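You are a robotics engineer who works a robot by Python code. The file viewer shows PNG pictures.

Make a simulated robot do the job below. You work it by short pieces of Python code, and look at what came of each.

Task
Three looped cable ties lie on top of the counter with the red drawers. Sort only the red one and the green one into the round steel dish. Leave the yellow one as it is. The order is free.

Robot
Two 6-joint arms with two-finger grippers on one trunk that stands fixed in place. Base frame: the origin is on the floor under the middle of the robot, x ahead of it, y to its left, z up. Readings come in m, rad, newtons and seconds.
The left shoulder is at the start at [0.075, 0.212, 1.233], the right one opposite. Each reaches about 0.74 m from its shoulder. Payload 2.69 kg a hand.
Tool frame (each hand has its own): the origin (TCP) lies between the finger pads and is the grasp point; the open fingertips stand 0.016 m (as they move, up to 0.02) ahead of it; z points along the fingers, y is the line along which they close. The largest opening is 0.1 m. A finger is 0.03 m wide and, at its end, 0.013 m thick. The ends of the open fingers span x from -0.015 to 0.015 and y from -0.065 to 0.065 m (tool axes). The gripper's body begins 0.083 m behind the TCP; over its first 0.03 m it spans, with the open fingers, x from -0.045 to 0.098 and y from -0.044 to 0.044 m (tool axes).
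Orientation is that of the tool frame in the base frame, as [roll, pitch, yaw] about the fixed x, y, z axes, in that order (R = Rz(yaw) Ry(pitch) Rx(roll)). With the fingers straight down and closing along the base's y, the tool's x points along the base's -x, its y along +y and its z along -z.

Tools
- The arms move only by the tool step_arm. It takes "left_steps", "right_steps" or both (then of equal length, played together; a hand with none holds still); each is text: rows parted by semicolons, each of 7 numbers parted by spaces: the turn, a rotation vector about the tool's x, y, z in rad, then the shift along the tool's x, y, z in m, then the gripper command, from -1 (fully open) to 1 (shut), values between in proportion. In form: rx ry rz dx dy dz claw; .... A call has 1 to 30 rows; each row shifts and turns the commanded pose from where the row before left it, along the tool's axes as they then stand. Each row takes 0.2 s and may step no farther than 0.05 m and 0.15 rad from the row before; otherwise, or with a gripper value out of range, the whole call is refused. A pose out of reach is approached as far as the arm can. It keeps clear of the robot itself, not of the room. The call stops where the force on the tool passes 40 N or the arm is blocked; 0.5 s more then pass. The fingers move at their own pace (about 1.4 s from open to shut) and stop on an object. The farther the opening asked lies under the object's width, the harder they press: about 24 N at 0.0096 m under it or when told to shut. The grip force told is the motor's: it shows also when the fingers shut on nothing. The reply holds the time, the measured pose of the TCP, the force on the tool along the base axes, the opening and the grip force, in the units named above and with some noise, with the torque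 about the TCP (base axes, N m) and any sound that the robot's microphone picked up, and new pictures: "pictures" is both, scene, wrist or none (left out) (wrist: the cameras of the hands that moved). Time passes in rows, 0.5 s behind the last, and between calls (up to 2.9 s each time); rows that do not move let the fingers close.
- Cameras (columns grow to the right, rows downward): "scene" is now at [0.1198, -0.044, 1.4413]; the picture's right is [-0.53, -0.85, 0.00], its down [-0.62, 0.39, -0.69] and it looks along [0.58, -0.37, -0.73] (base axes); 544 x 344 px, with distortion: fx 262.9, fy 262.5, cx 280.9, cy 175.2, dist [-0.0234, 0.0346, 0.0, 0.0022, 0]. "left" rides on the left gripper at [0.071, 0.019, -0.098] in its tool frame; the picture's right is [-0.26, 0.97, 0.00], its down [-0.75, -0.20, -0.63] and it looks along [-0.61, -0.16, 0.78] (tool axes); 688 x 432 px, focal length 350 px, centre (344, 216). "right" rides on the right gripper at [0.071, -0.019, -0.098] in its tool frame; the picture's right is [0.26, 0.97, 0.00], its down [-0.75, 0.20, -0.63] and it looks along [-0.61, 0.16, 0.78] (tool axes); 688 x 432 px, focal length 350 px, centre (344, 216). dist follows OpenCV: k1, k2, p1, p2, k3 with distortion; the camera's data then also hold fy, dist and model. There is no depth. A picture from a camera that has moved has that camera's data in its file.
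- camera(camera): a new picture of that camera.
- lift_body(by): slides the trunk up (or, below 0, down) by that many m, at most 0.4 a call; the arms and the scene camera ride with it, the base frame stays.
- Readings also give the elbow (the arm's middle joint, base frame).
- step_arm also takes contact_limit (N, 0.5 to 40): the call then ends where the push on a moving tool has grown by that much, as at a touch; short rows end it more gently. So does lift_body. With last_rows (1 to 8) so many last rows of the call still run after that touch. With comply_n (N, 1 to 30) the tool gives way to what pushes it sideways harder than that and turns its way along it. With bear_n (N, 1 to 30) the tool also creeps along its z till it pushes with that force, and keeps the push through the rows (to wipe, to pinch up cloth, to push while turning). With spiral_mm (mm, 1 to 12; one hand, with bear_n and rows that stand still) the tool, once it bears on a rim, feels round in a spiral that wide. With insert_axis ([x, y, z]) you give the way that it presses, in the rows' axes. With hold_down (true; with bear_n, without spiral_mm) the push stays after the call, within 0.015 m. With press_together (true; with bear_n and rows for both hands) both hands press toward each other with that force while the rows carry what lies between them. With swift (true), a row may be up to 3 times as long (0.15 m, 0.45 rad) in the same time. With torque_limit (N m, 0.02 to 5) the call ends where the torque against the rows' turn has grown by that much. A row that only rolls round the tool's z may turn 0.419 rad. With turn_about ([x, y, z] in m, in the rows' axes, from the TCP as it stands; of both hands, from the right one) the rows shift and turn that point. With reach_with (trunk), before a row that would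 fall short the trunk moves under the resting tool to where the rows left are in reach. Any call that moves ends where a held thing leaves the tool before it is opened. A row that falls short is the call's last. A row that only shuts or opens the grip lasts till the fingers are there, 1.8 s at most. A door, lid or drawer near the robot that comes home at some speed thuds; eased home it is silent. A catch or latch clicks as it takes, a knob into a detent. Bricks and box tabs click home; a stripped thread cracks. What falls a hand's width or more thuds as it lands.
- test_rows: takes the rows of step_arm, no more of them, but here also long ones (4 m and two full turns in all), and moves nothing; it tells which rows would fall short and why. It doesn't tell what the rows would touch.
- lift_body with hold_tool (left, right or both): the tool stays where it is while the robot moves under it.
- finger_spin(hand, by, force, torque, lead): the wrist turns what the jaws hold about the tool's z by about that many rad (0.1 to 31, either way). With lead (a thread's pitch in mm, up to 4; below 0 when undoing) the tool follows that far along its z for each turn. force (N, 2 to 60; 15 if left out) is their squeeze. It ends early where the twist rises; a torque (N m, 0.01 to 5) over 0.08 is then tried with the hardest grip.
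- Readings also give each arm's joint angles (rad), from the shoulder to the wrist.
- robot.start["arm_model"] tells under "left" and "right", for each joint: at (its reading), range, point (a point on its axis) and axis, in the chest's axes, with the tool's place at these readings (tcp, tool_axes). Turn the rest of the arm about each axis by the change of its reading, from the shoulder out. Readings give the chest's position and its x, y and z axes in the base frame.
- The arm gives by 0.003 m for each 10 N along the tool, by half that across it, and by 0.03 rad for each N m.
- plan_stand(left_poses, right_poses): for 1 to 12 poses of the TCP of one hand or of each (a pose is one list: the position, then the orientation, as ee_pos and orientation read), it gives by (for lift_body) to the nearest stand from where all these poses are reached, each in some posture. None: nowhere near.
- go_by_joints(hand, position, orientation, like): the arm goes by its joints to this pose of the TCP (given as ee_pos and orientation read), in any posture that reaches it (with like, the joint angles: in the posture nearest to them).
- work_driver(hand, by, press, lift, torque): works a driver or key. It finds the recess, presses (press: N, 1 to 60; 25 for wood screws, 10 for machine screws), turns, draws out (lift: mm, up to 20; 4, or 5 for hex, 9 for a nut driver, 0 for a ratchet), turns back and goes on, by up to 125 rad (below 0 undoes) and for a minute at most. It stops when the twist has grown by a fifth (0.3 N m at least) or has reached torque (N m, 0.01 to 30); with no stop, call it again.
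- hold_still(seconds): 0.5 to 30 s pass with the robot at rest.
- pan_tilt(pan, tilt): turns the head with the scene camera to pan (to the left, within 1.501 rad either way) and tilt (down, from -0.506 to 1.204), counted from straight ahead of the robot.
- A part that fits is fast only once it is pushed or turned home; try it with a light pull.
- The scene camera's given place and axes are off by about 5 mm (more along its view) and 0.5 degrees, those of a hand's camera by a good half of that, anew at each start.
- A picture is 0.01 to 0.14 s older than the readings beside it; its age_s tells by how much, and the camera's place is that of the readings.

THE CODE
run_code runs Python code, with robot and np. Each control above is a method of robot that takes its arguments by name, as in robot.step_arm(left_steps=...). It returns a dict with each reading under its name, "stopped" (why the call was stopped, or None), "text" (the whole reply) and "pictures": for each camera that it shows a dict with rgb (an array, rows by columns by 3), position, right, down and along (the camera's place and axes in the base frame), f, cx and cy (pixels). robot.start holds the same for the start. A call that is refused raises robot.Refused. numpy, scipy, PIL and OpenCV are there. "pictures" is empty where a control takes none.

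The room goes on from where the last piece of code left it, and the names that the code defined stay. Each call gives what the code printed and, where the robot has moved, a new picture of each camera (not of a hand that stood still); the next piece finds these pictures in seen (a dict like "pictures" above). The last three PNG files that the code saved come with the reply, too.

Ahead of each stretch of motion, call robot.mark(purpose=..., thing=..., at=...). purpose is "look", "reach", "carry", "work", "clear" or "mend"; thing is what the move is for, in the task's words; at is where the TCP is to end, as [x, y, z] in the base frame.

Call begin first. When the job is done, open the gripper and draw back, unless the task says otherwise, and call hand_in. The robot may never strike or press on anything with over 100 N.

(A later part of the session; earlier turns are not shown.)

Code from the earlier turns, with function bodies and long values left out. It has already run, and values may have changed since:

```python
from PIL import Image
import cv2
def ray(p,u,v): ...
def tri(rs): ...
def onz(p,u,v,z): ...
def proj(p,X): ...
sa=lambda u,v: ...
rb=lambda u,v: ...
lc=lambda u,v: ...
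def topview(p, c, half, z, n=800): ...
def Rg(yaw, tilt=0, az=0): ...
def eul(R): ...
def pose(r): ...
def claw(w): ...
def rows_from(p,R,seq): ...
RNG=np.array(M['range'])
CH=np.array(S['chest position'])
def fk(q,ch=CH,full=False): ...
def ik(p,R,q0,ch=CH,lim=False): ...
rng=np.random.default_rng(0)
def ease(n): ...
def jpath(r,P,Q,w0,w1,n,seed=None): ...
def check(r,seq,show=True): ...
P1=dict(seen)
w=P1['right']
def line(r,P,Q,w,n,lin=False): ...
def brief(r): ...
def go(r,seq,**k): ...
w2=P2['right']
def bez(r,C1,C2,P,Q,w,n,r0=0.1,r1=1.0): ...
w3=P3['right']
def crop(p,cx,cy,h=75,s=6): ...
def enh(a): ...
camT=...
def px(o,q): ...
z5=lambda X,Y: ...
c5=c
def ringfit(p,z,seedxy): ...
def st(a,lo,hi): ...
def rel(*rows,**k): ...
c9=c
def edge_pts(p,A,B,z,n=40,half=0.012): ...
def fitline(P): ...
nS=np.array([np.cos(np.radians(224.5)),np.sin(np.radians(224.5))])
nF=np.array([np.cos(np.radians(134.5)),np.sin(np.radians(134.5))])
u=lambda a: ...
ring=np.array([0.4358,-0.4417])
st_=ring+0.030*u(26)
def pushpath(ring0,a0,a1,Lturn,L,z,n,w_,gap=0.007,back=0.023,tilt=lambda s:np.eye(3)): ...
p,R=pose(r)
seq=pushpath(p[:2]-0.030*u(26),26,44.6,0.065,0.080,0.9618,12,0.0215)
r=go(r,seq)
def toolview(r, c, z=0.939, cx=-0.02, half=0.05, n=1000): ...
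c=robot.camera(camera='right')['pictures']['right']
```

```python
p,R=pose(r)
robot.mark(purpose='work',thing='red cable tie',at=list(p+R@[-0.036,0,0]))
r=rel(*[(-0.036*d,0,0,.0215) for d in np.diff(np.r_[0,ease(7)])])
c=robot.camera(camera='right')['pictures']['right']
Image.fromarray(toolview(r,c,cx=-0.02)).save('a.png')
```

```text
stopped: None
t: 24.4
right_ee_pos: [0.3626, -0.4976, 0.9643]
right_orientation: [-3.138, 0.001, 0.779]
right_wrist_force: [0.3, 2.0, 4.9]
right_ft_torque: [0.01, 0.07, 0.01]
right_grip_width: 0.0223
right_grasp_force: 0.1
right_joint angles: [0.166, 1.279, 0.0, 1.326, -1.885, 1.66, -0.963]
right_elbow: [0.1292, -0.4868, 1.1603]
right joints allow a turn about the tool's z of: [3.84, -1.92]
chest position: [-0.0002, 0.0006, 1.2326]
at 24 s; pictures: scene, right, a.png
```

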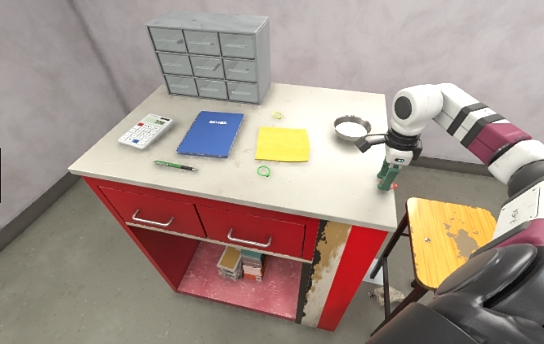

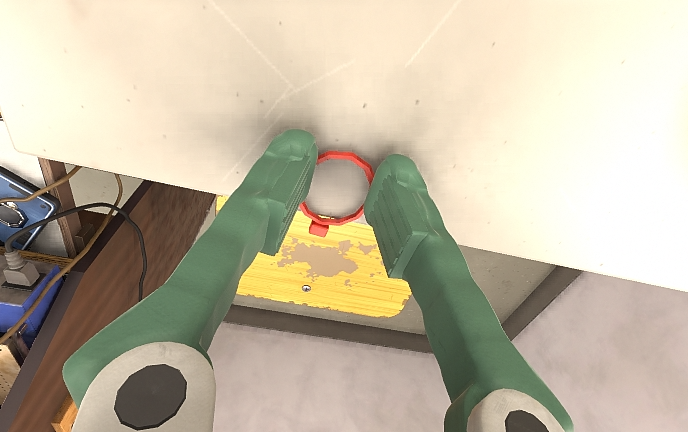

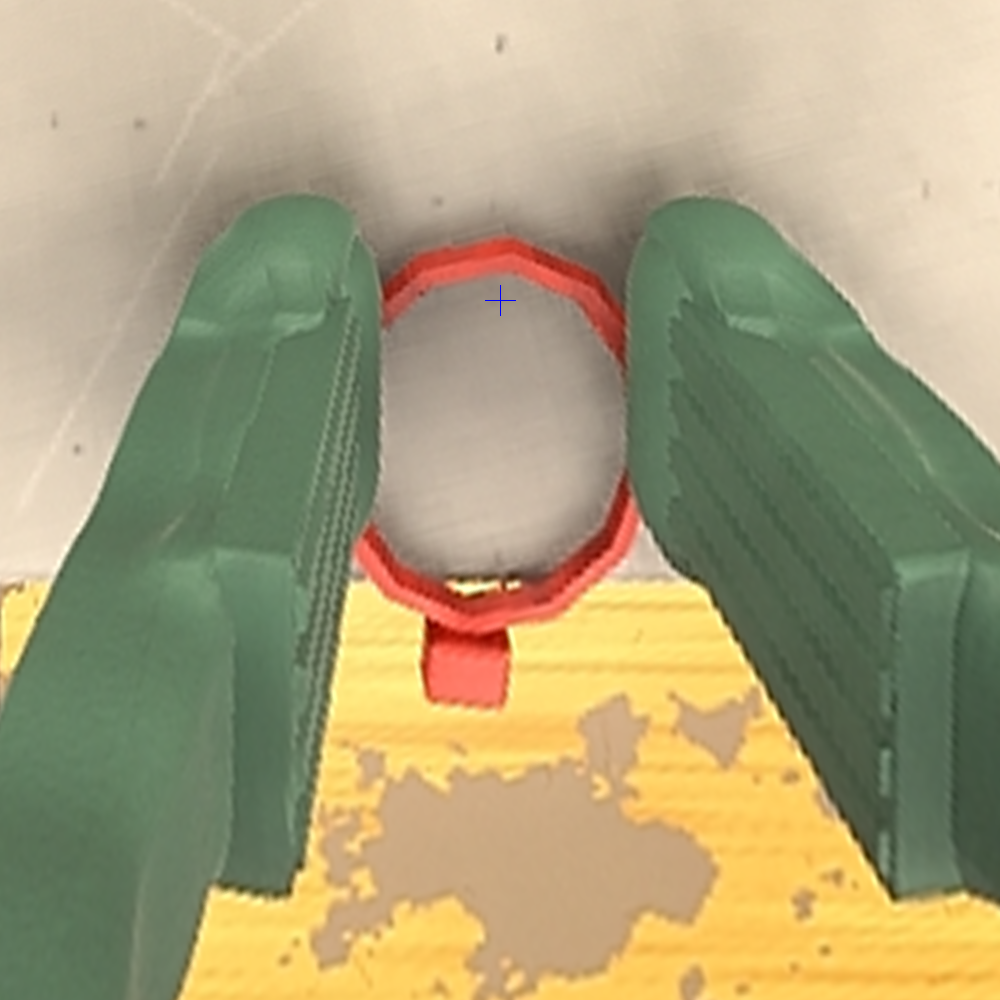

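```python
p,R=pose(r)
ring=(p+R@[-0.0166,-0.001,0])[:2]
T=ring-0.0295*u(39)
print(ring,T)
pc=p+R@[-0.002,0,0];pc[2]=0.9618     # commanded pose: ahead of and under the measured one
rc=dict(r);rc['right_ee_pos']=list(pc)
a1=pc+R@[-0.004,0,0];a2=a1+[0,0,0.005]
r2=dict(r);r2['right_ee_pos']=list(a2)
seq=[(pc+R@[-0.0025,0,0],R,.0215),(a1,R,.0215),(a2,R,.0215)]+bez(r2,a2+[0,0,0.012],(*T,0.978),(*T,0.967),Rg(39-180),.0215,6,r0=0.2)
robot.mark(purpose='reach',thing='red cable tie',at=[*T,0.954])
r=go(rc,seq)
c=robot.camera(camera='right')['pictures']['right']
Image.fromarray(toolview(r,c,cx=0.015)).save('a.png')
```

```text
[ 0.3501 -0.5086] [ 0.3272 -0.5271]
stopped: None
t: 26.5
right_ee_pos: [0.33, -0.5278, 0.9681]
right_orientation: [3.136, -0.003, 0.683]
right_wrist_force: [0.2, -0.2, -0.5]
right_ft_torque: [0.01, -0.04, -0.01]
right_grip_width: 0.0223
right_grasp_force: 0.1
right_joint angles: [-0.031, 1.428, 0.0, 1.328, -1.703, 1.503, -0.932]
right_elbow: [0.0934, -0.4972, 1.191]
right joints allow a turn about the tool's z of: [3.84, -2.094]
chest position: [0.0006, -0.0004, 1.2334]
at 27 s; pictures: scene, right, a.png
```

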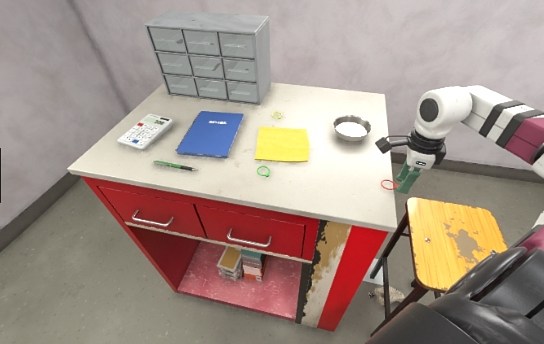

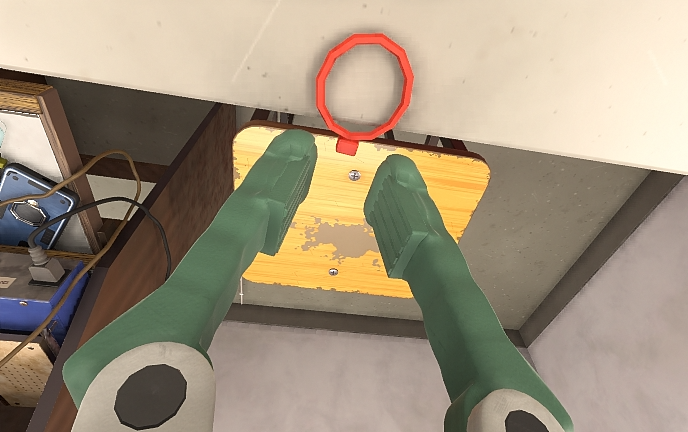

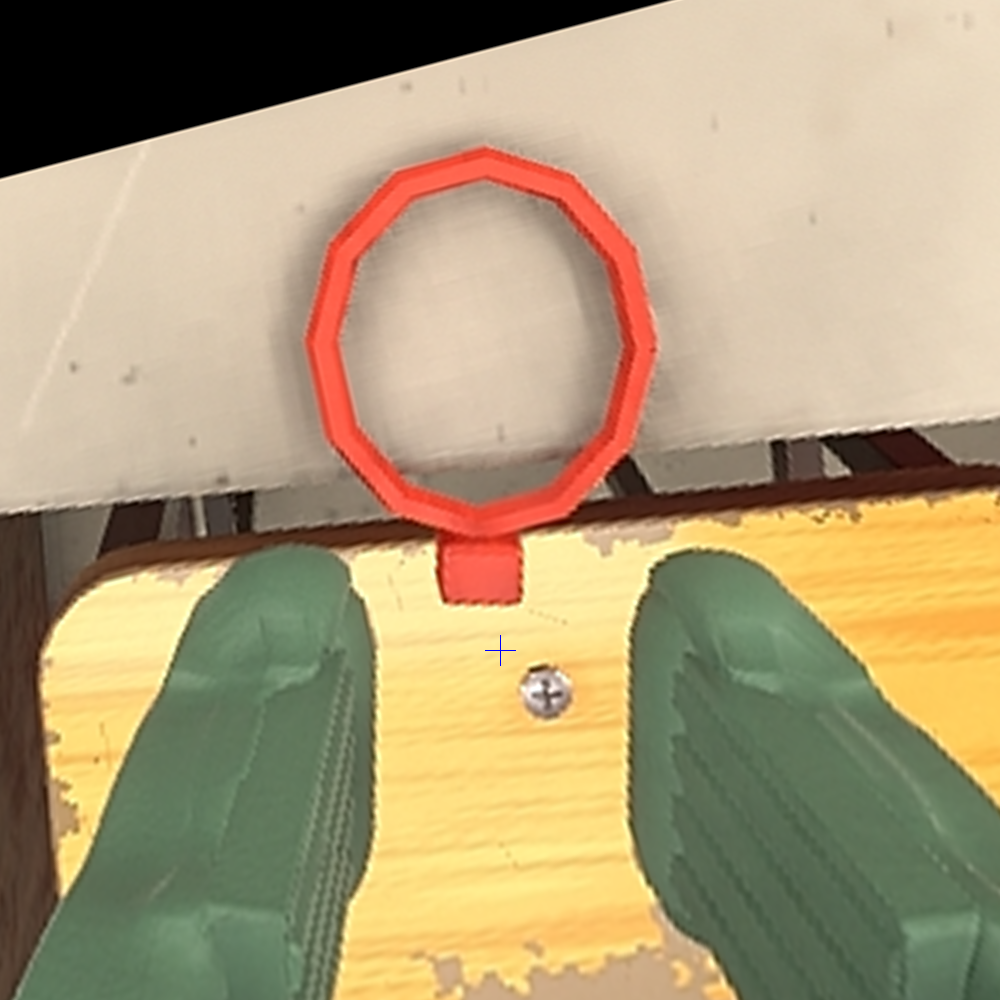

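```python
r=rel((0.0005,-0.001,0.004,.0215),(0.0005,-0.0006,0.004,.0215),(0,0,0.0035,.0215),(0,0,0.002,.0215),contact_limit=5)
c=robot.camera(camera='right')['pictures']['right']
Image.fromarray(toolview(r,c,z=0.940,cx=0.015)).save('a.png')
```

```text
stopped: stopped in row 4 (right hand): the force on the tool changed by as much as was asked; the commanded pose now lies on the row's line, as far along as the tool got
t: 27.9
right_ee_pos: [0.3284, -0.5247, 0.9576]
right_orientation: [3.136, -0.001, 0.685]
right_wrist_force: [0.0, 0.3, -0.3]
right_ft_torque: [0.01, 0.02, 0.04]
right_grip_width: 0.0223
right_grasp_force: 0.1
right_joint angles: [-0.028, 1.4, 0.0, 1.33, -1.731, 1.499, -0.93]
right_elbow: [0.0919, -0.4982, 1.1844]
right joints allow a turn about the tool's z of: [3.84, -2.094]
chest position: [0.0006, -0.0003, 1.2333]
stopped in row 4 (right hand): the force on the tool changed by as much as was asked; the commanded pose now lies on the row's line, as far along as the tool got
at 28 s; pictures: scene, right, a.png
```

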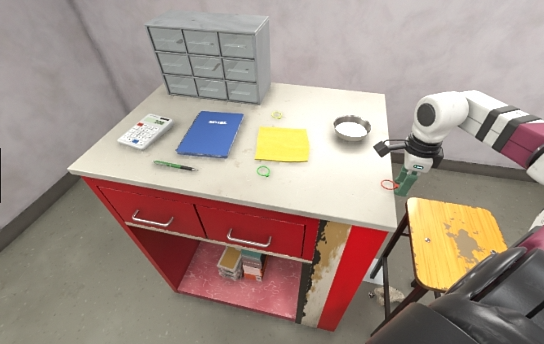

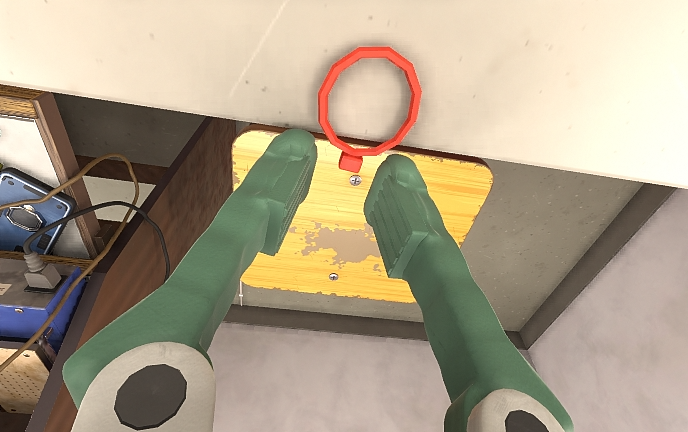

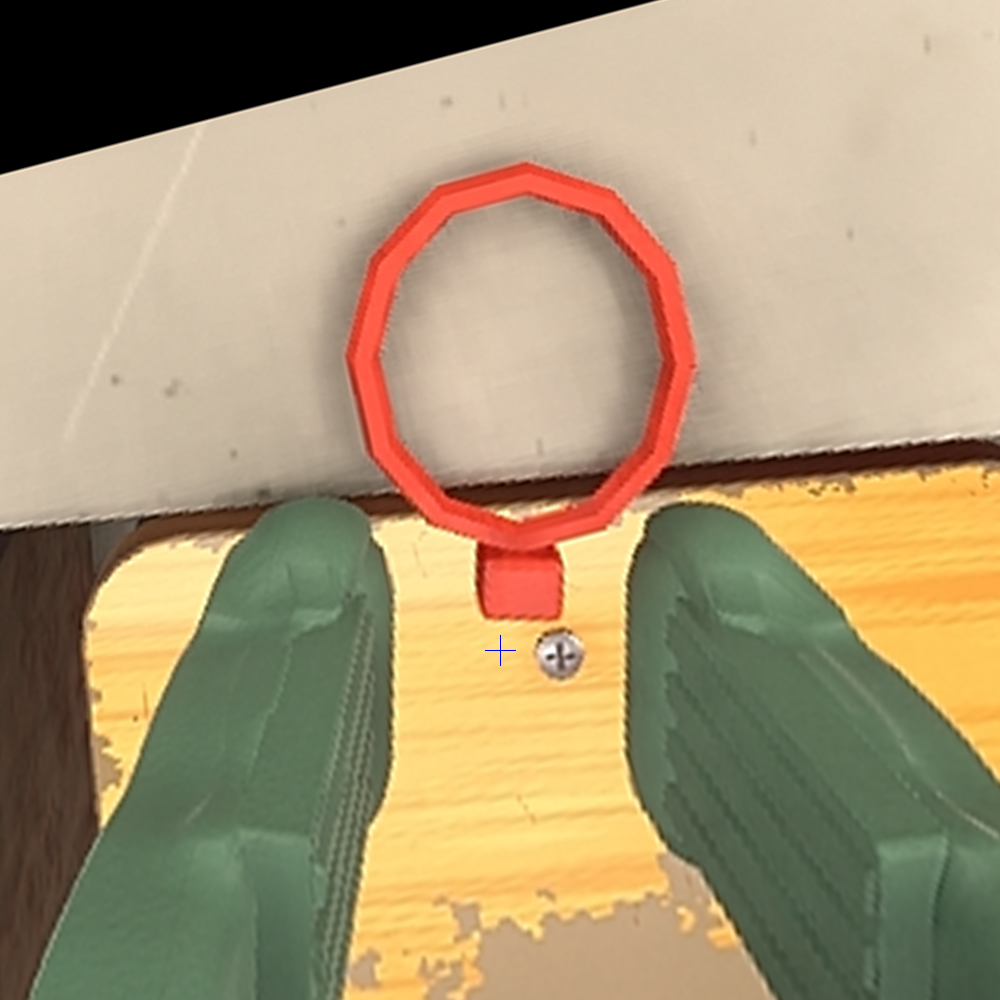

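```python
r=rel((-0.0015,0.0006,0.001,.016),(0,0.0004,0.0015,.016),(0,0,0.001,.016),contact_limit=5)
c=robot.camera(camera='right')['pictures']['right']
Image.fromarray(toolview(r,c,z=0.940,cx=0.015)).save('a.png')
```

```text
stopped: None
t: 28.7
right_ee_pos: [0.3278, -0.5279, 0.9538]
right_orientation: [3.138, -0.001, 0.685]
right_wrist_force: [-1.3, -0.3, 0.5]
right_ft_torque: [0.01, 0.0, 0.01]
right_grip_width: 0.0159
right_grasp_force: 0.0
right_joint angles: [-0.031, 1.395, 0.0, 1.321, -1.735, 1.492, -0.939]
right_elbow: [0.0943, -0.4944, 1.1814]
right joints allow a turn about the tool's z of: [3.84, -1.92]
chest position: [0.0006, -0.0004, 1.2334]
at 29 s; pictures: scene, right, a.png
```

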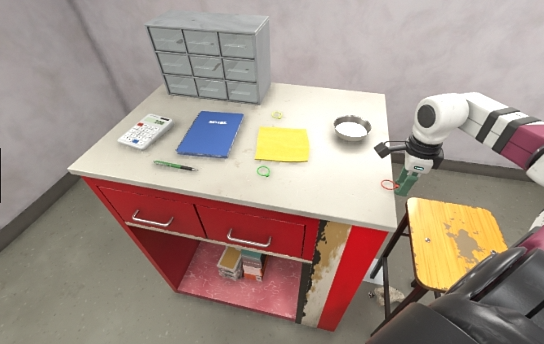

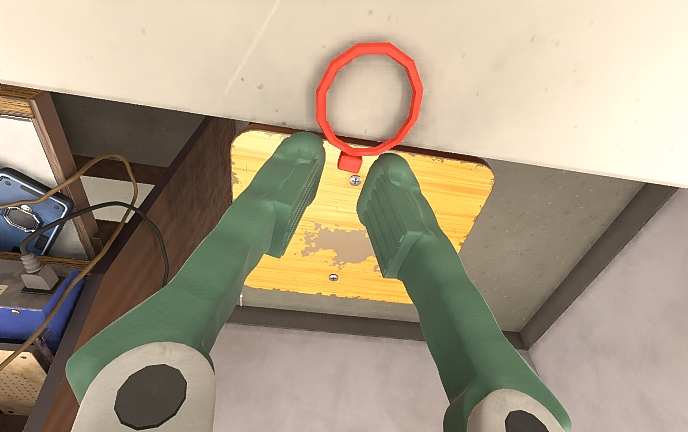

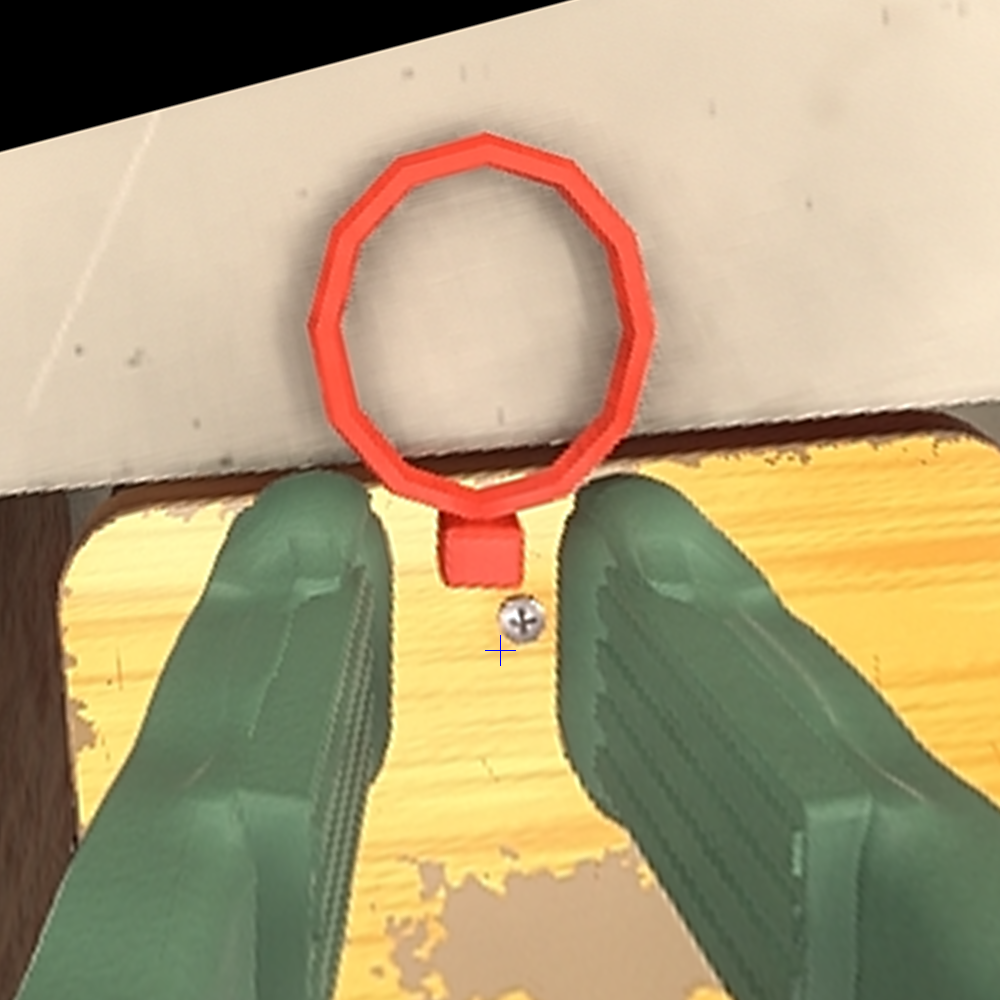

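```python
r=rel((0.0005,0,0,.012),(0,0,0,.004),(0,0,0,.004))
c=robot.camera(camera='right')['pictures']['right'];cg=c
Image.fromarray(toolview(r,c,z=0.940,cx=0.015)).save('a.png')
```

```text
stopped: None
t: 30.1
right_ee_pos: [0.3286, -0.5261, 0.9538]
right_orientation: [3.138, -0.001, 0.683]
right_wrist_force: [0.7, -0.1, 0.3]
right_mean force: [0.21, 0.19, -0.01]
right_ft_torque: [0.0, -0.03, -0.03]
right_grip_width: 0.0046
right_grasp_force: 0.1
right_joint angles: [-0.028, 1.391, 0.0, 1.321, -1.74, 1.496, -0.937]
right_elbow: [0.093, -0.4942, 1.1794]
right joints allow a turn about the tool's z of: [3.84, -1.92]
chest position: [0.0007, -0.0003, 1.2334]
at 30 s; pictures: scene, right, a.png
```

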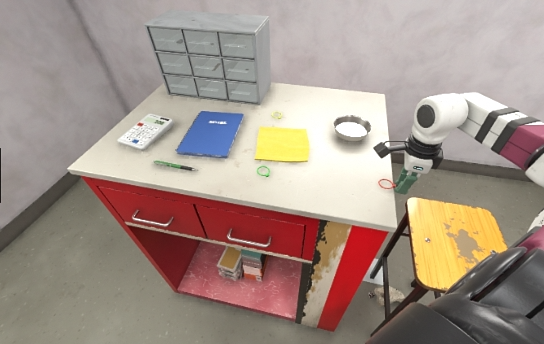

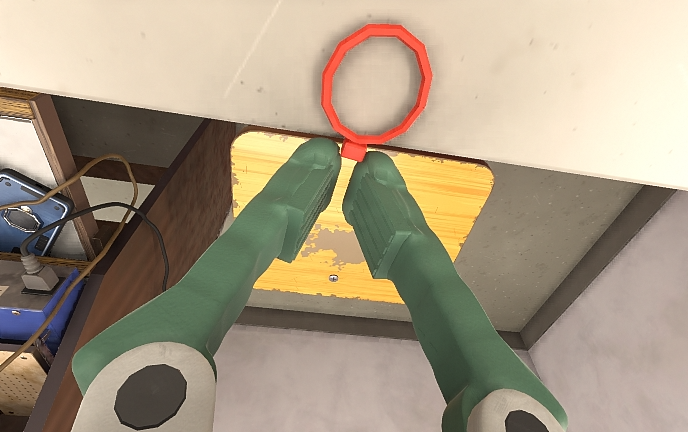

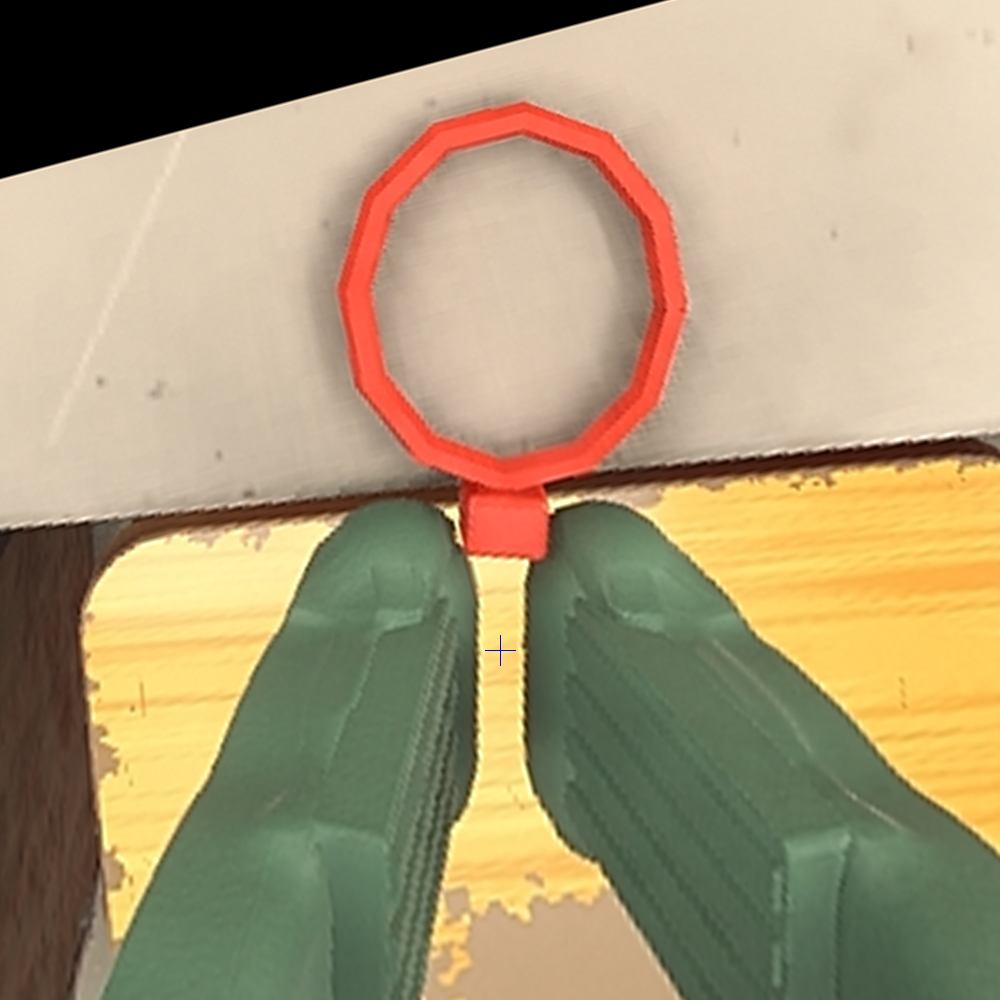

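```python
def Rh(az,pitch,side):
    # fingers point to azimuth az, pitched down; closing axis in the vertical plane; camera on the left (+1) or right (-1)
    a,b=np.radians(az),np.radians(pitch)
    z=np.array([np.cos(a)*np.cos(b),np.sin(a)*np.cos(b),-np.sin(b)]);x=side*np.array([-np.sin(a),np.cos(a),0])
    return np.c_[x,np.cross(z,x),z]
def allsol(P,Q,ch=CH,n=20):
    sols=[]
    for k in range(n):
        q,e=ik(np.array(P),Q,rng.uniform(RNG[:,0],RNG[:,1]),ch,lim=True)
        if e<1e-3 and not any(np.abs(q-x).max()<.05 for x in sols): sols.append(q)
    return sols
print(r['right_joint angles'])
for nm,H,azs in (('red',(0.334,-0.522,0.943),(45,30,15,0)),('green',(0.475,-0.195,0.943),(-45,-30,-15))):
  for az in azs:
    Q=Rh(az,15,1);print(nm,az)
    for x in allsol(np.array(H)-0.01*Q[:,2],Q): print('   ',np.round(x,2),fk(x,full=True)[2][2])
for pit in (55,):
    Q=Rh(-30,pit,1);print('dish')
    for x in allsol((0.555,-0.573,0.985),Q): print('   ',np.round(x,2))
```

```text
[-0.028, 1.391, 0.0, 1.321, -1.74, 1.496, -0.937]
red 45
    [ 0.12  1.    0.    0.14 -0.73  1.85  2.46] [ 0.1267 -0.4527  1.0818]
    [-0.02  1.2   0.    0.64  2.64 -1.6  -0.33] [ 0.0938 -0.4802  1.1273]
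red 30
    [-0.38  1.02  0.    0.96 -0.28  1.19  2.6 ] [ 0.008  -0.4555  1.0888]
red 15
    [-0.62  1.03  0.    1.41  0.05  0.7   2.41] [-0.0436 -0.4497  1.1096]
red 0
    [-0.79  1.17  0.    1.91  1.34  0.36  1.31] [-0.0562 -0.4644  1.1593]
    [-0.72  1.31  0.    1.49 -2.4  -0.54 -1.02] [-0.0236 -0.4821  1.1809]
green -45
green -30
green -15
dish
    [ 0.61  1.04  0.    0.82 -2.33  1.1  -1.5 ]
    [ 0.57  0.85  0.    1.18  0.54 -1.28  1.97]
at 30 s; pictures: none, as the robot has not moved
```

```python
sift=cv2.SIFT_create()
def match(a,b):
    ka,da=sift.detectAndCompute(cv2.cvtColor(a['rgb'],cv2.COLOR_RGB2GRAY),None);kb,db=sift.detectAndCompute(cv2.cvtColor(b['rgb'],cv2.COLOR_RGB2GRAY),None)
    for m1,m2 in cv2.BFMatcher().knnMatch(da,db,k=2):
        if m1.distance<0.7*m2.distance:
            A,B=ka[m1.queryIdx].pt,kb[m1.trainIdx].pt
            if np.hypot(A[0]-B[0],A[1]-B[1])<12: continue
            x,e=tri([ray(a,*A),ray(b,*B)])
            if e[0]<0.003 and x[0]<0.3: print(np.round(A),np.round(x,3))
match(w,c5);print();match(cg,c5);print();match(cg,w)
print('stool screw',tri([ray(cg,333,278),ray(P1['scene'],427.5,240)]))
Image.fromarray(np.vstack([np.hstack([w['rgb'],c5['rgb']]),np.hstack([cg['rgb'],w2['rgb']])])).save('a.png')
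```

```text
[ 21. 280.] [-0.203 -0.321  0.719]
[ 25. 291.] [-0.319 -0.329  0.673]
[ 30. 334.] [-0.381 -0.379  0.713]
[ 35. 266.] [-0.172 -0.326  0.706]
[ 46. 340.] [-0.337 -0.406  0.734]
[ 46. 323.] [-0.298 -0.389  0.723]
[ 46. 330.] [-0.31  -0.397  0.729]
[ 50. 261.] [-0.151 -0.339  0.702]
[ 52. 258.] [-0.151 -0.338  0.694]
[ 53. 270.] [-0.162 -0.352  0.707]
[ 54. 345.] [-0.338 -0.423  0.737]
[ 58. 333.] [-0.296 -0.415  0.734]
[ 58. 340.] [-0.313 -0.423  0.738]
[ 61. 279.] [-0.199 -0.367  0.694]
[ 61. 279.] [-0.199 -0.367  0.694]
[ 63. 285.] [-0.223 -0.374  0.689]
[ 66. 272.] [-0.17  -0.367  0.695]
[ 73. 249.] [-0.096 -0.357  0.701]
[101. 279.] [-0.174 -0.418  0.677]
[235. 397.] [-0.517 -0.912  0.627]


stool screw (array([ 0.2192, -0.623 ,  0.8129]), [0.0455, 0.0455])
at 30 s; pictures: a.png
```

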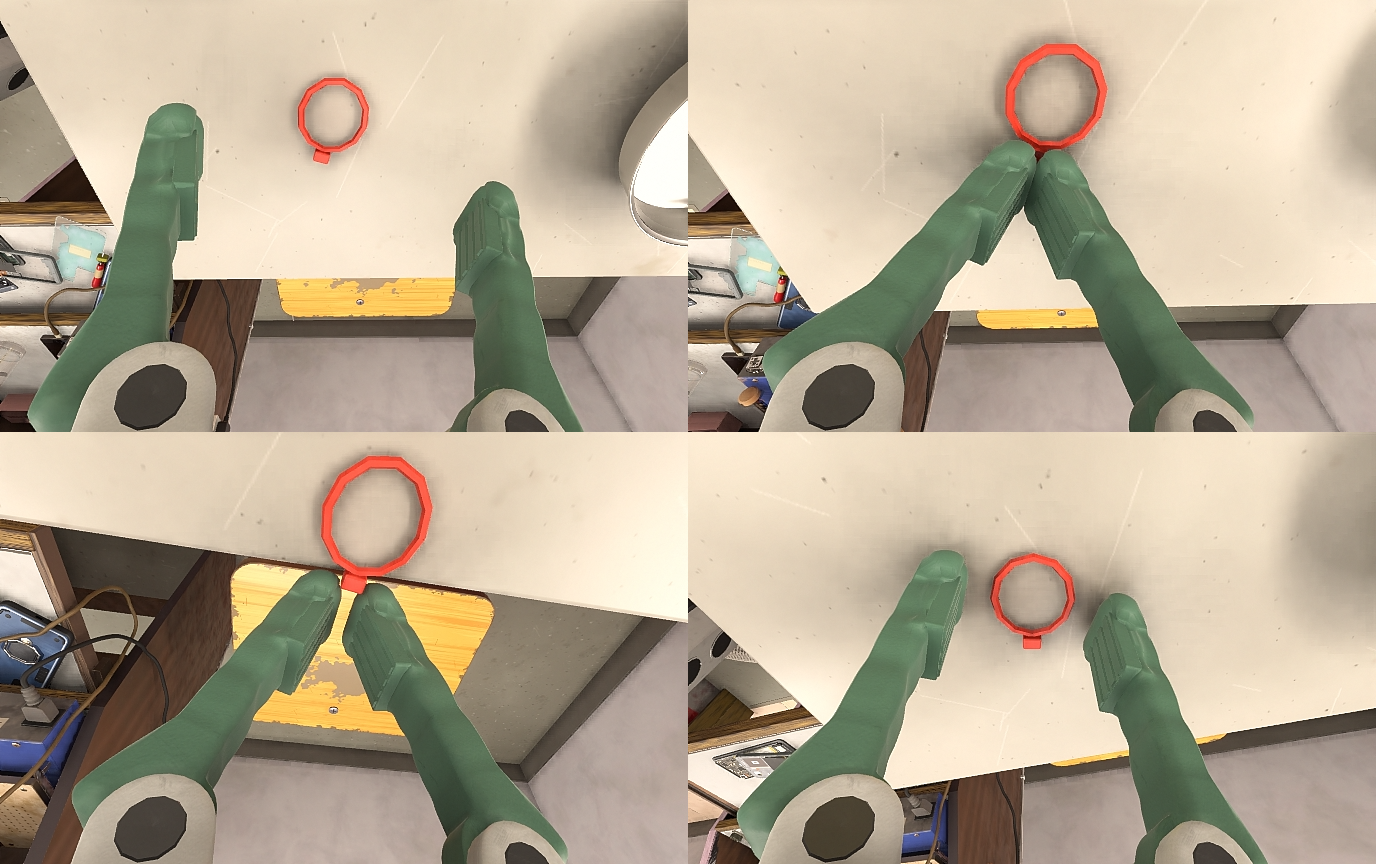

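```python
f1=onz(w,260,280,0);f2=onz(w,252,320,0);print(f1,f2,f1[:2]@nF,f2[:2]@nF)
tpl=f1[:2]@nF
for cam_,qs in ((cg,[(215,120),(150,205),(100,270),(55,340),(20,400)]),(w,[(195,280),(175,330),(225,430)])):
    for q in qs:
        o,d=ray(cam_,*q);print(q,o+d*(tpl-o[:2]@nF)/(d[:2]@nF))
print('stool',tri([ray(cg,333,278),ray(w,360,302)]))
def jseq(qa,qb,n):
    for s in np.linspace(0,1,n):
        a,B,js=fk(qa+(qb-qa)*s,full=True);print(np.round(a,3),np.round(B[:,2],2),np.round(B[:,0],2),round(a[:2]@nS-0.118,3))
qa,_=ik(np.array([0.35,-0.51,0.975]),Rg(39-180),r['right_joint angles'])
Qp=Rh(35,15,-1)
qb,e=ik(np.array([0.334,-0.522,0.943])-0.045*Qp[:,2],Qp,[-0.38,1.02,0,0.96,-0.28,1.19,-0.54]);print(qa,qb,e)
jseq(qa,qb,9)
qc,e=ik(np.array([0.334,-0.522,0.943])-0.01*Qp[:,2],Qp,qb);print(qc,e)
for az,pit in ((-35,55),(-10,55),(10,50),(20,50)):
    print(az,pit,[np.round(x,2) for x in allsol((0.545,-0.572,0.985),Rh(az,pit,-1))])
```

```text
[-0.712  -0.9999  0.    ] [-1.0061 -1.1576  0.    ] -0.21412229025424498 -0.12051065102751003
(215, 120) [-0.3372 -0.6315 -0.1989]
(150, 205) [-0.3179 -0.6126  0.3633]
(100, 270) [-0.3097 -0.6045  0.5869]
(55, 340) [-0.3177 -0.6124  0.7304]
(20, 400) [-0.3281 -0.6226  0.8193]
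(195, 280) [-0.3191 -0.6138  0.474 ]
(175, 330) [-0.3235 -0.6181  0.6235]
(225, 430) [-0.7216 -1.0094  0.6404]
stool (array([ 0.1043, -0.8093,  0.6752]), [0.0002, 0.0002])
[ 0.0973  1.363   0.      1.3358 -1.7928  1.6137 -0.8819] [-0.3     1.049   0.      0.6895 -0.3471  1.4794 -0.5668] 3.4190446559962006e-16
[ 0.35  -0.51   0.975] [-0.  0. -1.] [0.78 0.63 0.  ] -0.01
[ 0.341 -0.487  0.96 ] [ 0.    0.21 -0.98] [0.85 0.51 0.12] -0.02
[ 0.335 -0.469  0.953] [ 0.04  0.41 -0.91] [0.92 0.35 0.2 ] -0.028
[ 0.332 -0.459  0.95 ] [ 0.12  0.56 -0.82] [0.96 0.15 0.24] -0.033
[ 0.331 -0.458  0.951] [ 0.23  0.67 -0.7 ] [ 0.97 -0.06  0.25] -0.033
[ 0.329 -0.467  0.953] [ 0.36  0.73 -0.58] [ 0.93 -0.28  0.22] -0.026
[ 0.325 -0.486  0.955] [ 0.51  0.73 -0.46] [ 0.85 -0.49  0.17] -0.01
[ 0.316 -0.513  0.956] [ 0.66  0.67 -0.35] [ 0.73 -0.67  0.09] 0.016
[ 0.298 -0.547  0.955] [ 0.79  0.55 -0.26] [ 0.57 -0.82 -0.  ] 0.053
[-0.2738  1.0173  0.      0.7857 -0.386   1.3673 -0.5359] 5.250014819421658e-16
-35 55 [array([ 0.54,  0.84,  0.  ,  1.24,  0.48, -1.32, -1.06]), array([ 0.57,  1.05,  0.  ,  0.92, -2.39,  1.15,  1.81])]
-10 55 [array([ 0.57,  1.08,  0.  ,  0.7 , -1.99,  1.06,  1.1 ]), array([ 0.51,  0.96,  0.  ,  1.19,  0.88, -1.21, -1.57])]
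10 50 [array([ 0.67,  1.06,  0.  ,  0.35, -1.68,  1.11,  0.4 ]), array([ 0.55,  1.04,  0.  ,  0.99,  1.25, -1.16, -2.13])]
20 50 [array([ 0.78,  1.02,  0.  ,  0.59,  1.3 , -1.27, -2.55])]
at 30 s; pictures: none, as the robot has not moved
```

```python
p,R=pose(r)
ring=(p+R@[0.0354,0.0012,0])[:2];T=ring+0.006*u(39)
robot.mark(purpose='mend',thing='red cable tie',at=[*(T-0.0105*u(39)),0.964])
a=p+R@[-0.002,0,-0.008]
r2=dict(r);r2['right_ee_pos']=list(a)
seq=[(p+R@[-0.002,0,-0.001],R,.0215),(a,R,.0215)]+bez(r2,a+[0,0,0.022],(*T,0.982),(*T,0.9645),R,.0215,7)+[((*T,0.9618),R,.0215)]+[((*(T-0.0105*e*u(39)),0.9618),R,.0215) for e in (0.15,0.5,0.85,1)]
r=go(r,seq)
c=robot.camera(camera='right')['pictures']['right']
Image.fromarray(toolview(r,c,z=0.940,cx=-0.015)).save('a.png')
```

```text
stopped: None
t: 33.2
right_ee_pos: [0.3529, -0.5067, 0.9639]
right_orientation: [3.135, -0.003, 0.683]
right_wrist_force: [0.0, 1.5, 4.1]
right_ft_torque: [-0.02, -0.01, -0.02]
right_grip_width: 0.0211
right_grasp_force: 0.0
right_joint angles: [0.106, 1.325, 0.0, 1.335, -1.833, 1.606, -0.881]
right_elbow: [0.1158, -0.4901, 1.1671]
right joints allow a turn about the tool's z of: [3.84, -2.094]
chest position: [-0.001, 0.0011, 1.2321]
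at 33 s; pictures: scene, right, a.png
```

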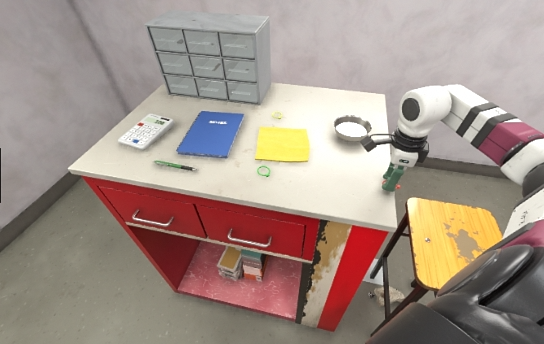

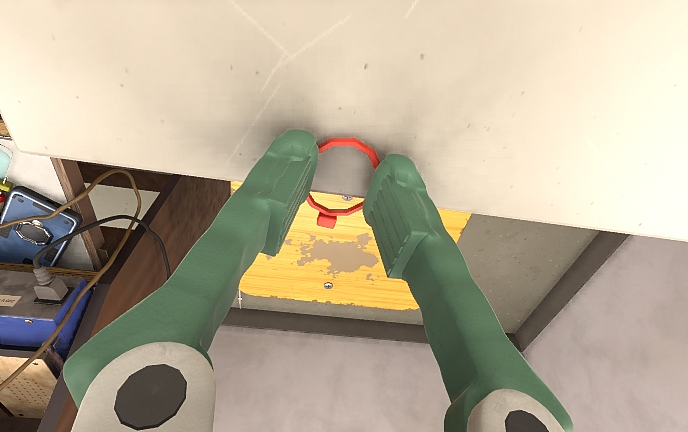

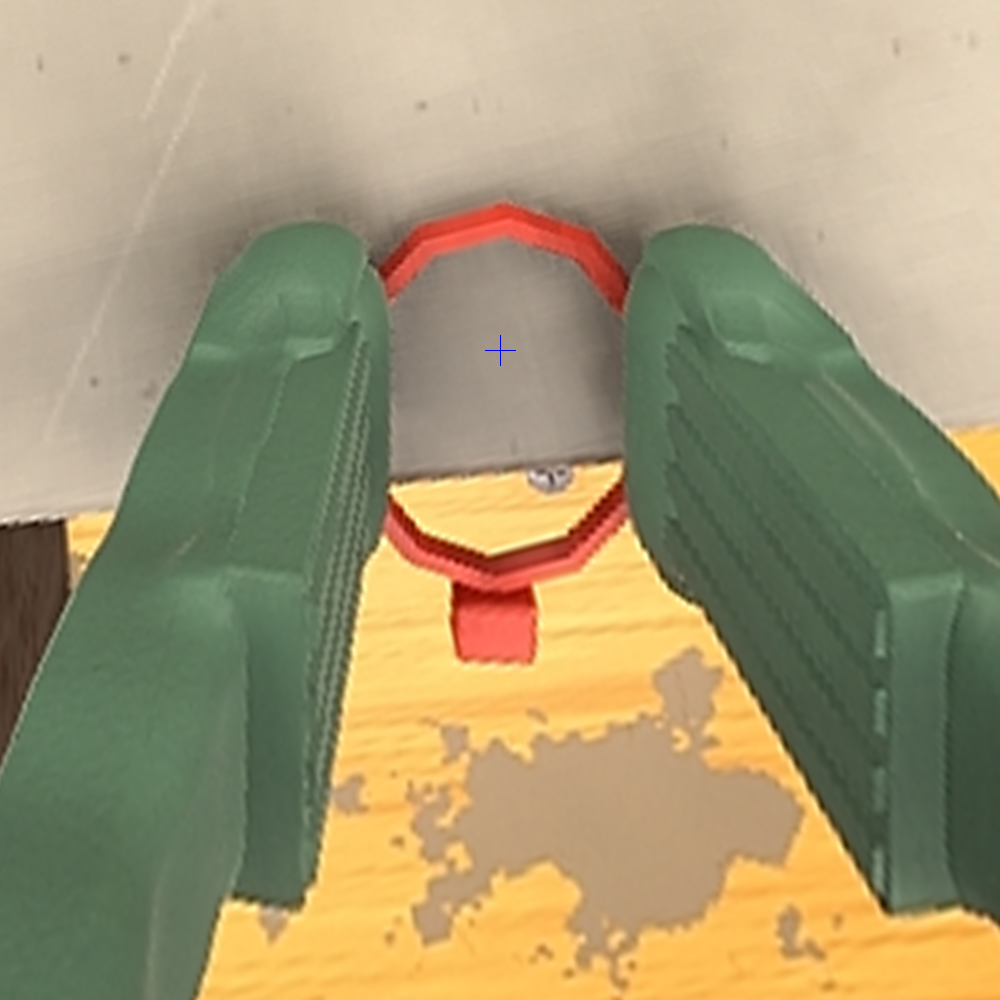

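```python
p,R=pose(r)
pc=p.copy();pc[2]=0.9618;rc=dict(r);rc['right_ee_pos']=list(pc)
H=np.array([0.3355,-0.5208,0.9434]);Qp=Rh(35,15,-1);pre=H-0.048*Qp[:,2]
a1=pc+R@[0.0035,0,0];a2=a1+[0,0,0.006];r2=dict(r);r2['right_ee_pos']=list(a2)
seq=[(pc+R@[0.002,0,0],R,.0215),(a1,R,.0215),(a2,R,.0215)]+bez(r2,a2+[0,0,0.04],pre+[-0.008,-0.006,0.035],pre,Qp,.0215,22,r0=0.04)
rows=check(rc,seq)
```

```text
[ 0.3545 -0.5054  0.9618] [ 0.0065 -0.0032 -1.    ] 0.002 0.0 [ 0.12  1.31  0.    1.33 -1.85  1.61 -0.88] 0.0
[ 0.3556 -0.5045  0.9618] [ 0.0065 -0.0032 -1.    ] 0.002 0.0 [ 0.12  1.31  0.    1.33 -1.85  1.62 -0.88] 0.0
[ 0.3556 -0.5045  0.9678] [ 0.0065 -0.0032 -1.    ] 0.006 0.0 [ 0.13  1.32  0.    1.33 -1.84  1.62 -0.88] 0.0
[ 0.3556 -0.5045  0.9696] [ 0.0065 -0.0032 -1.    ] 0.002 0.0 [ 0.13  1.33  0.    1.34 -1.84  1.63 -0.87] 0.0
[ 0.3553 -0.5047  0.9721] [ 0.0065 -0.0032 -1.    ] 0.003 0.0 [ 0.13  1.33  0.    1.34 -1.83  1.63 -0.87] 0.0
[ 0.3547 -0.5051  0.9752] [ 0.013   0.0384 -0.9992] 0.003 0.058 [ 0.12  1.34  0.    1.3  -1.78  1.62 -0.86] 0.0
[ 0.3536 -0.506   0.9786] [ 0.024   0.0928 -0.9954] 0.004 0.077 [ 0.11  1.36  0.    1.26 -1.71  1.61 -0.86] 0.0
[ 0.3517 -0.5074  0.982 ] [ 0.0406  0.1553 -0.987 ] 0.004 0.091 [ 0.09  1.37  0.    1.21 -1.63  1.6  -0.85] 0.0
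[ 0.349  -0.5094  0.9851] [ 0.064   0.224  -0.9725] 0.005 0.103 [ 0.07  1.38  0.    1.16 -1.54  1.58 -0.84] 0.0
[ 0.3453 -0.5121  0.9878] [ 0.0949  0.2961 -0.9504] 0.005 0.113 [ 0.04  1.39  0.    1.1  -1.43  1.57 -0.84] 0.0
[ 0.3407 -0.5155  0.9897] [ 0.134   0.3684 -0.92  ] 0.006 0.122 [ 0.    1.39  0.    1.04 -1.33  1.56 -0.84] 0.0
[ 0.3354 -0.5194  0.9908] [ 0.181   0.4377 -0.8807] 0.007 0.128 [-0.04  1.39  0.    0.98 -1.22  1.55 -0.83] 0.0
[ 0.3296 -0.5237  0.9909] [ 0.2351  0.5006 -0.8331] 0.007 0.133 [-0.08  1.38  0.    0.91 -1.11  1.55 -0.83] 0.0
[ 0.3236 -0.5282  0.9899] [ 0.2949  0.5543 -0.7783] 0.008 0.135 [-0.11  1.36  0.    0.85 -1.01  1.56 -0.82] 0.0
[ 0.3176 -0.5326  0.9881] [ 0.3584  0.5967 -0.718 ] 0.008 0.135 [-0.14  1.33  0.    0.79 -0.91  1.57 -0.81] 0.0
[ 0.3121 -0.5367  0.9854] [ 0.4233  0.6266 -0.6544] 0.007 0.133 [-0.16  1.3   0.    0.74 -0.83  1.59 -0.79] 0.0
[ 0.3073 -0.5402  0.982 ] [ 0.4872  0.6439 -0.5899] 0.007 0.128 [-0.18  1.26  0.    0.69 -0.75  1.6  -0.77] 0.0
[ 0.3033 -0.5431  0.9782] [ 0.5481  0.6495 -0.527 ] 0.006 0.122 [-0.2   1.22  0.    0.66 -0.68  1.6  -0.74] 0.0
[ 0.3004 -0.5453  0.9742] [ 0.604   0.6452 -0.4679] 0.005 0.113 [-0.21  1.19  0.    0.63 -0.61  1.6  -0.71] 0.0
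[ 0.2984 -0.5468  0.9701] [ 0.6536  0.6334 -0.4143] 0.005 0.103 [-0.23  1.15  0.    0.62 -0.55  1.59 -0.68] 0.0
[ 0.2973 -0.5476  0.9662] [ 0.696   0.6169 -0.3675] 0.004 0.091 [-0.24  1.12  0.    0.62 -0.49  1.57 -0.64] 0.0
[ 0.2969 -0.5479  0.9627] [ 0.7309  0.5983 -0.3283] 0.004 0.077 [-0.26  1.1   0.    0.64 -0.44  1.55 -0.62] 0.0
[ 0.2969 -0.5478  0.9597] [ 0.7582  0.5803 -0.2972] 0.003 0.063 [-0.27  1.08  0.    0.65 -0.4   1.52 -0.59] 0.0
[ 0.2972 -0.5476  0.9574] [ 0.7782  0.565  -0.274 ] 0.002 0.047 [-0.28  1.06  0.    0.67 -0.37  1.5  -0.58] 0.0
[ 0.2975 -0.5474  0.9558] [ 0.7912  0.554  -0.2588] 0.002 0.032 [-0.29  1.05  0.    0.68 -0.35  1.49 -0.56] 0.0
every row is in reach
at 33 s; pictures: scene
```

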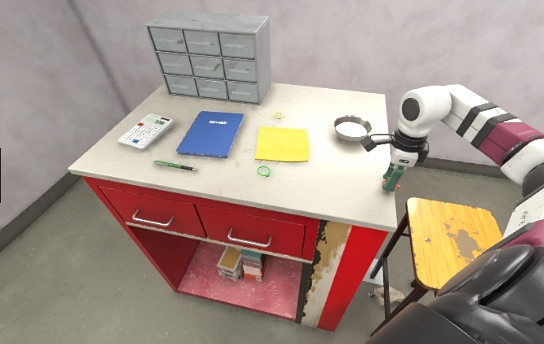

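```python
robot.mark(purpose='reach',thing='red cable tie',at=list(H-0.008*Qp[:,2]))
r=go(rc,seq)
c=robot.camera(camera='right')['pictures']['right'];ch1=c
Image.fromarray(c['rgb']).crop((230,30,470,270)).resize((960,960),Image.LANCZOS).save('a.png')
```

```text
stopped: None
t: 38.4
right_ee_pos: [0.2972, -0.5468, 0.9557]
right_orientation: [-1.836, 0.003, -0.961]
right_wrist_force: [-0.6, -1.1, 0.0]
right_ft_torque: [-0.01, 0.03, 0.0]
right_grip_width: 0.0215
right_grasp_force: 0.2
right_joint angles: [-0.302, 1.054, 0.0, 0.691, -0.346, 1.478, -0.562]
right_elbow: [0.0271, -0.4607, 1.0936]
right joints allow a turn about the tool's z of: [3.491, -2.443]
chest position: [-0.0014, -0.0004, 1.232]
at 38 s; pictures: scene, right, a.png
```

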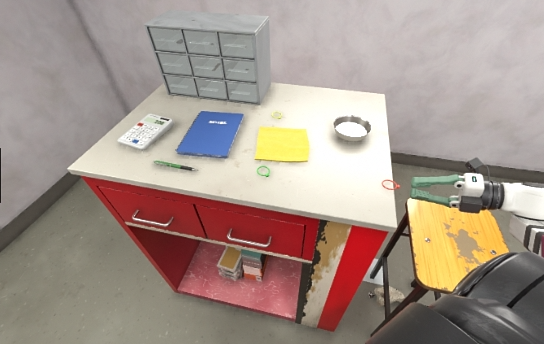

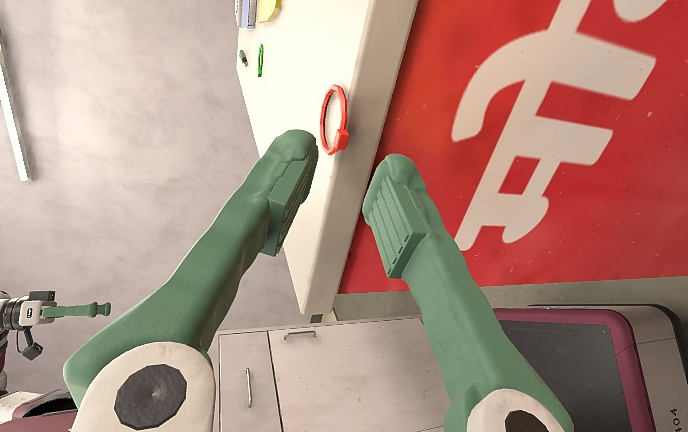

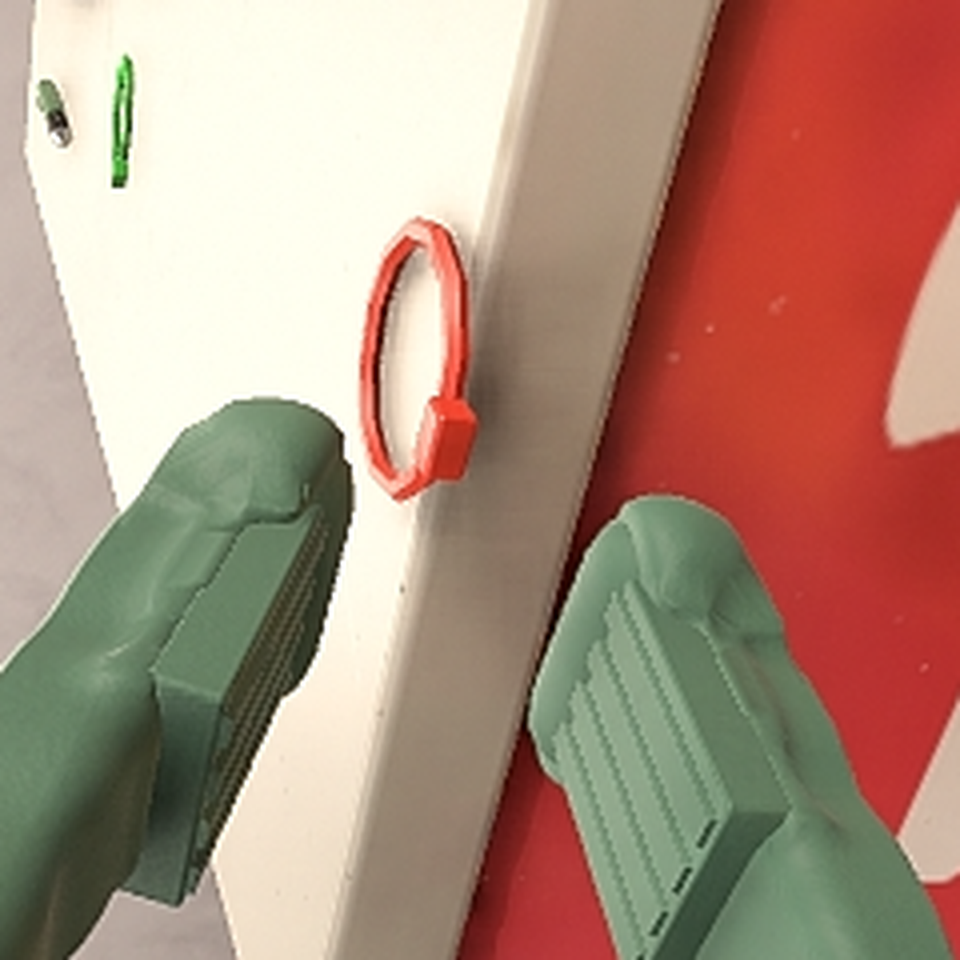

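```python
p,R=pose(r)
o,d=ray(camT,341.5,139.5)
for zz in (0.044,0.048,0.052,0.056): print(np.round((o+d*(zz-o[2])/d[2])*1000,1))
print(R.T@(c['position']-p))
s_=np.mean([robot.camera(camera='scene')['pictures']['scene']['rgb'] for i in range(4)],0).astype(np.uint8)
Image.fromarray(s_).crop((370,160,470,215)).resize((1400,770),Image.BICUBIC).save('a.png')
print(tri([ray(c,341.5,139.5),ray(seen['scene'],398.5,186)]))
Image.fromarray(c['rgb']).crop((30,285,130,335)).resize((1400,700),Image.BICUBIC).save('b.png')
```

```text
[ 3.4 -2.5 44. ]
[ 1.5 -2.  48. ]
[-0.5 -1.5 52. ]
[-2.4 -1.  56. ]
[ 0.0719 -0.0187 -0.0985]
(array([ 0.3306, -0.5253,  0.9448]), [0.0025, 0.0025])
at 38 s; pictures: a.png, b.png
```

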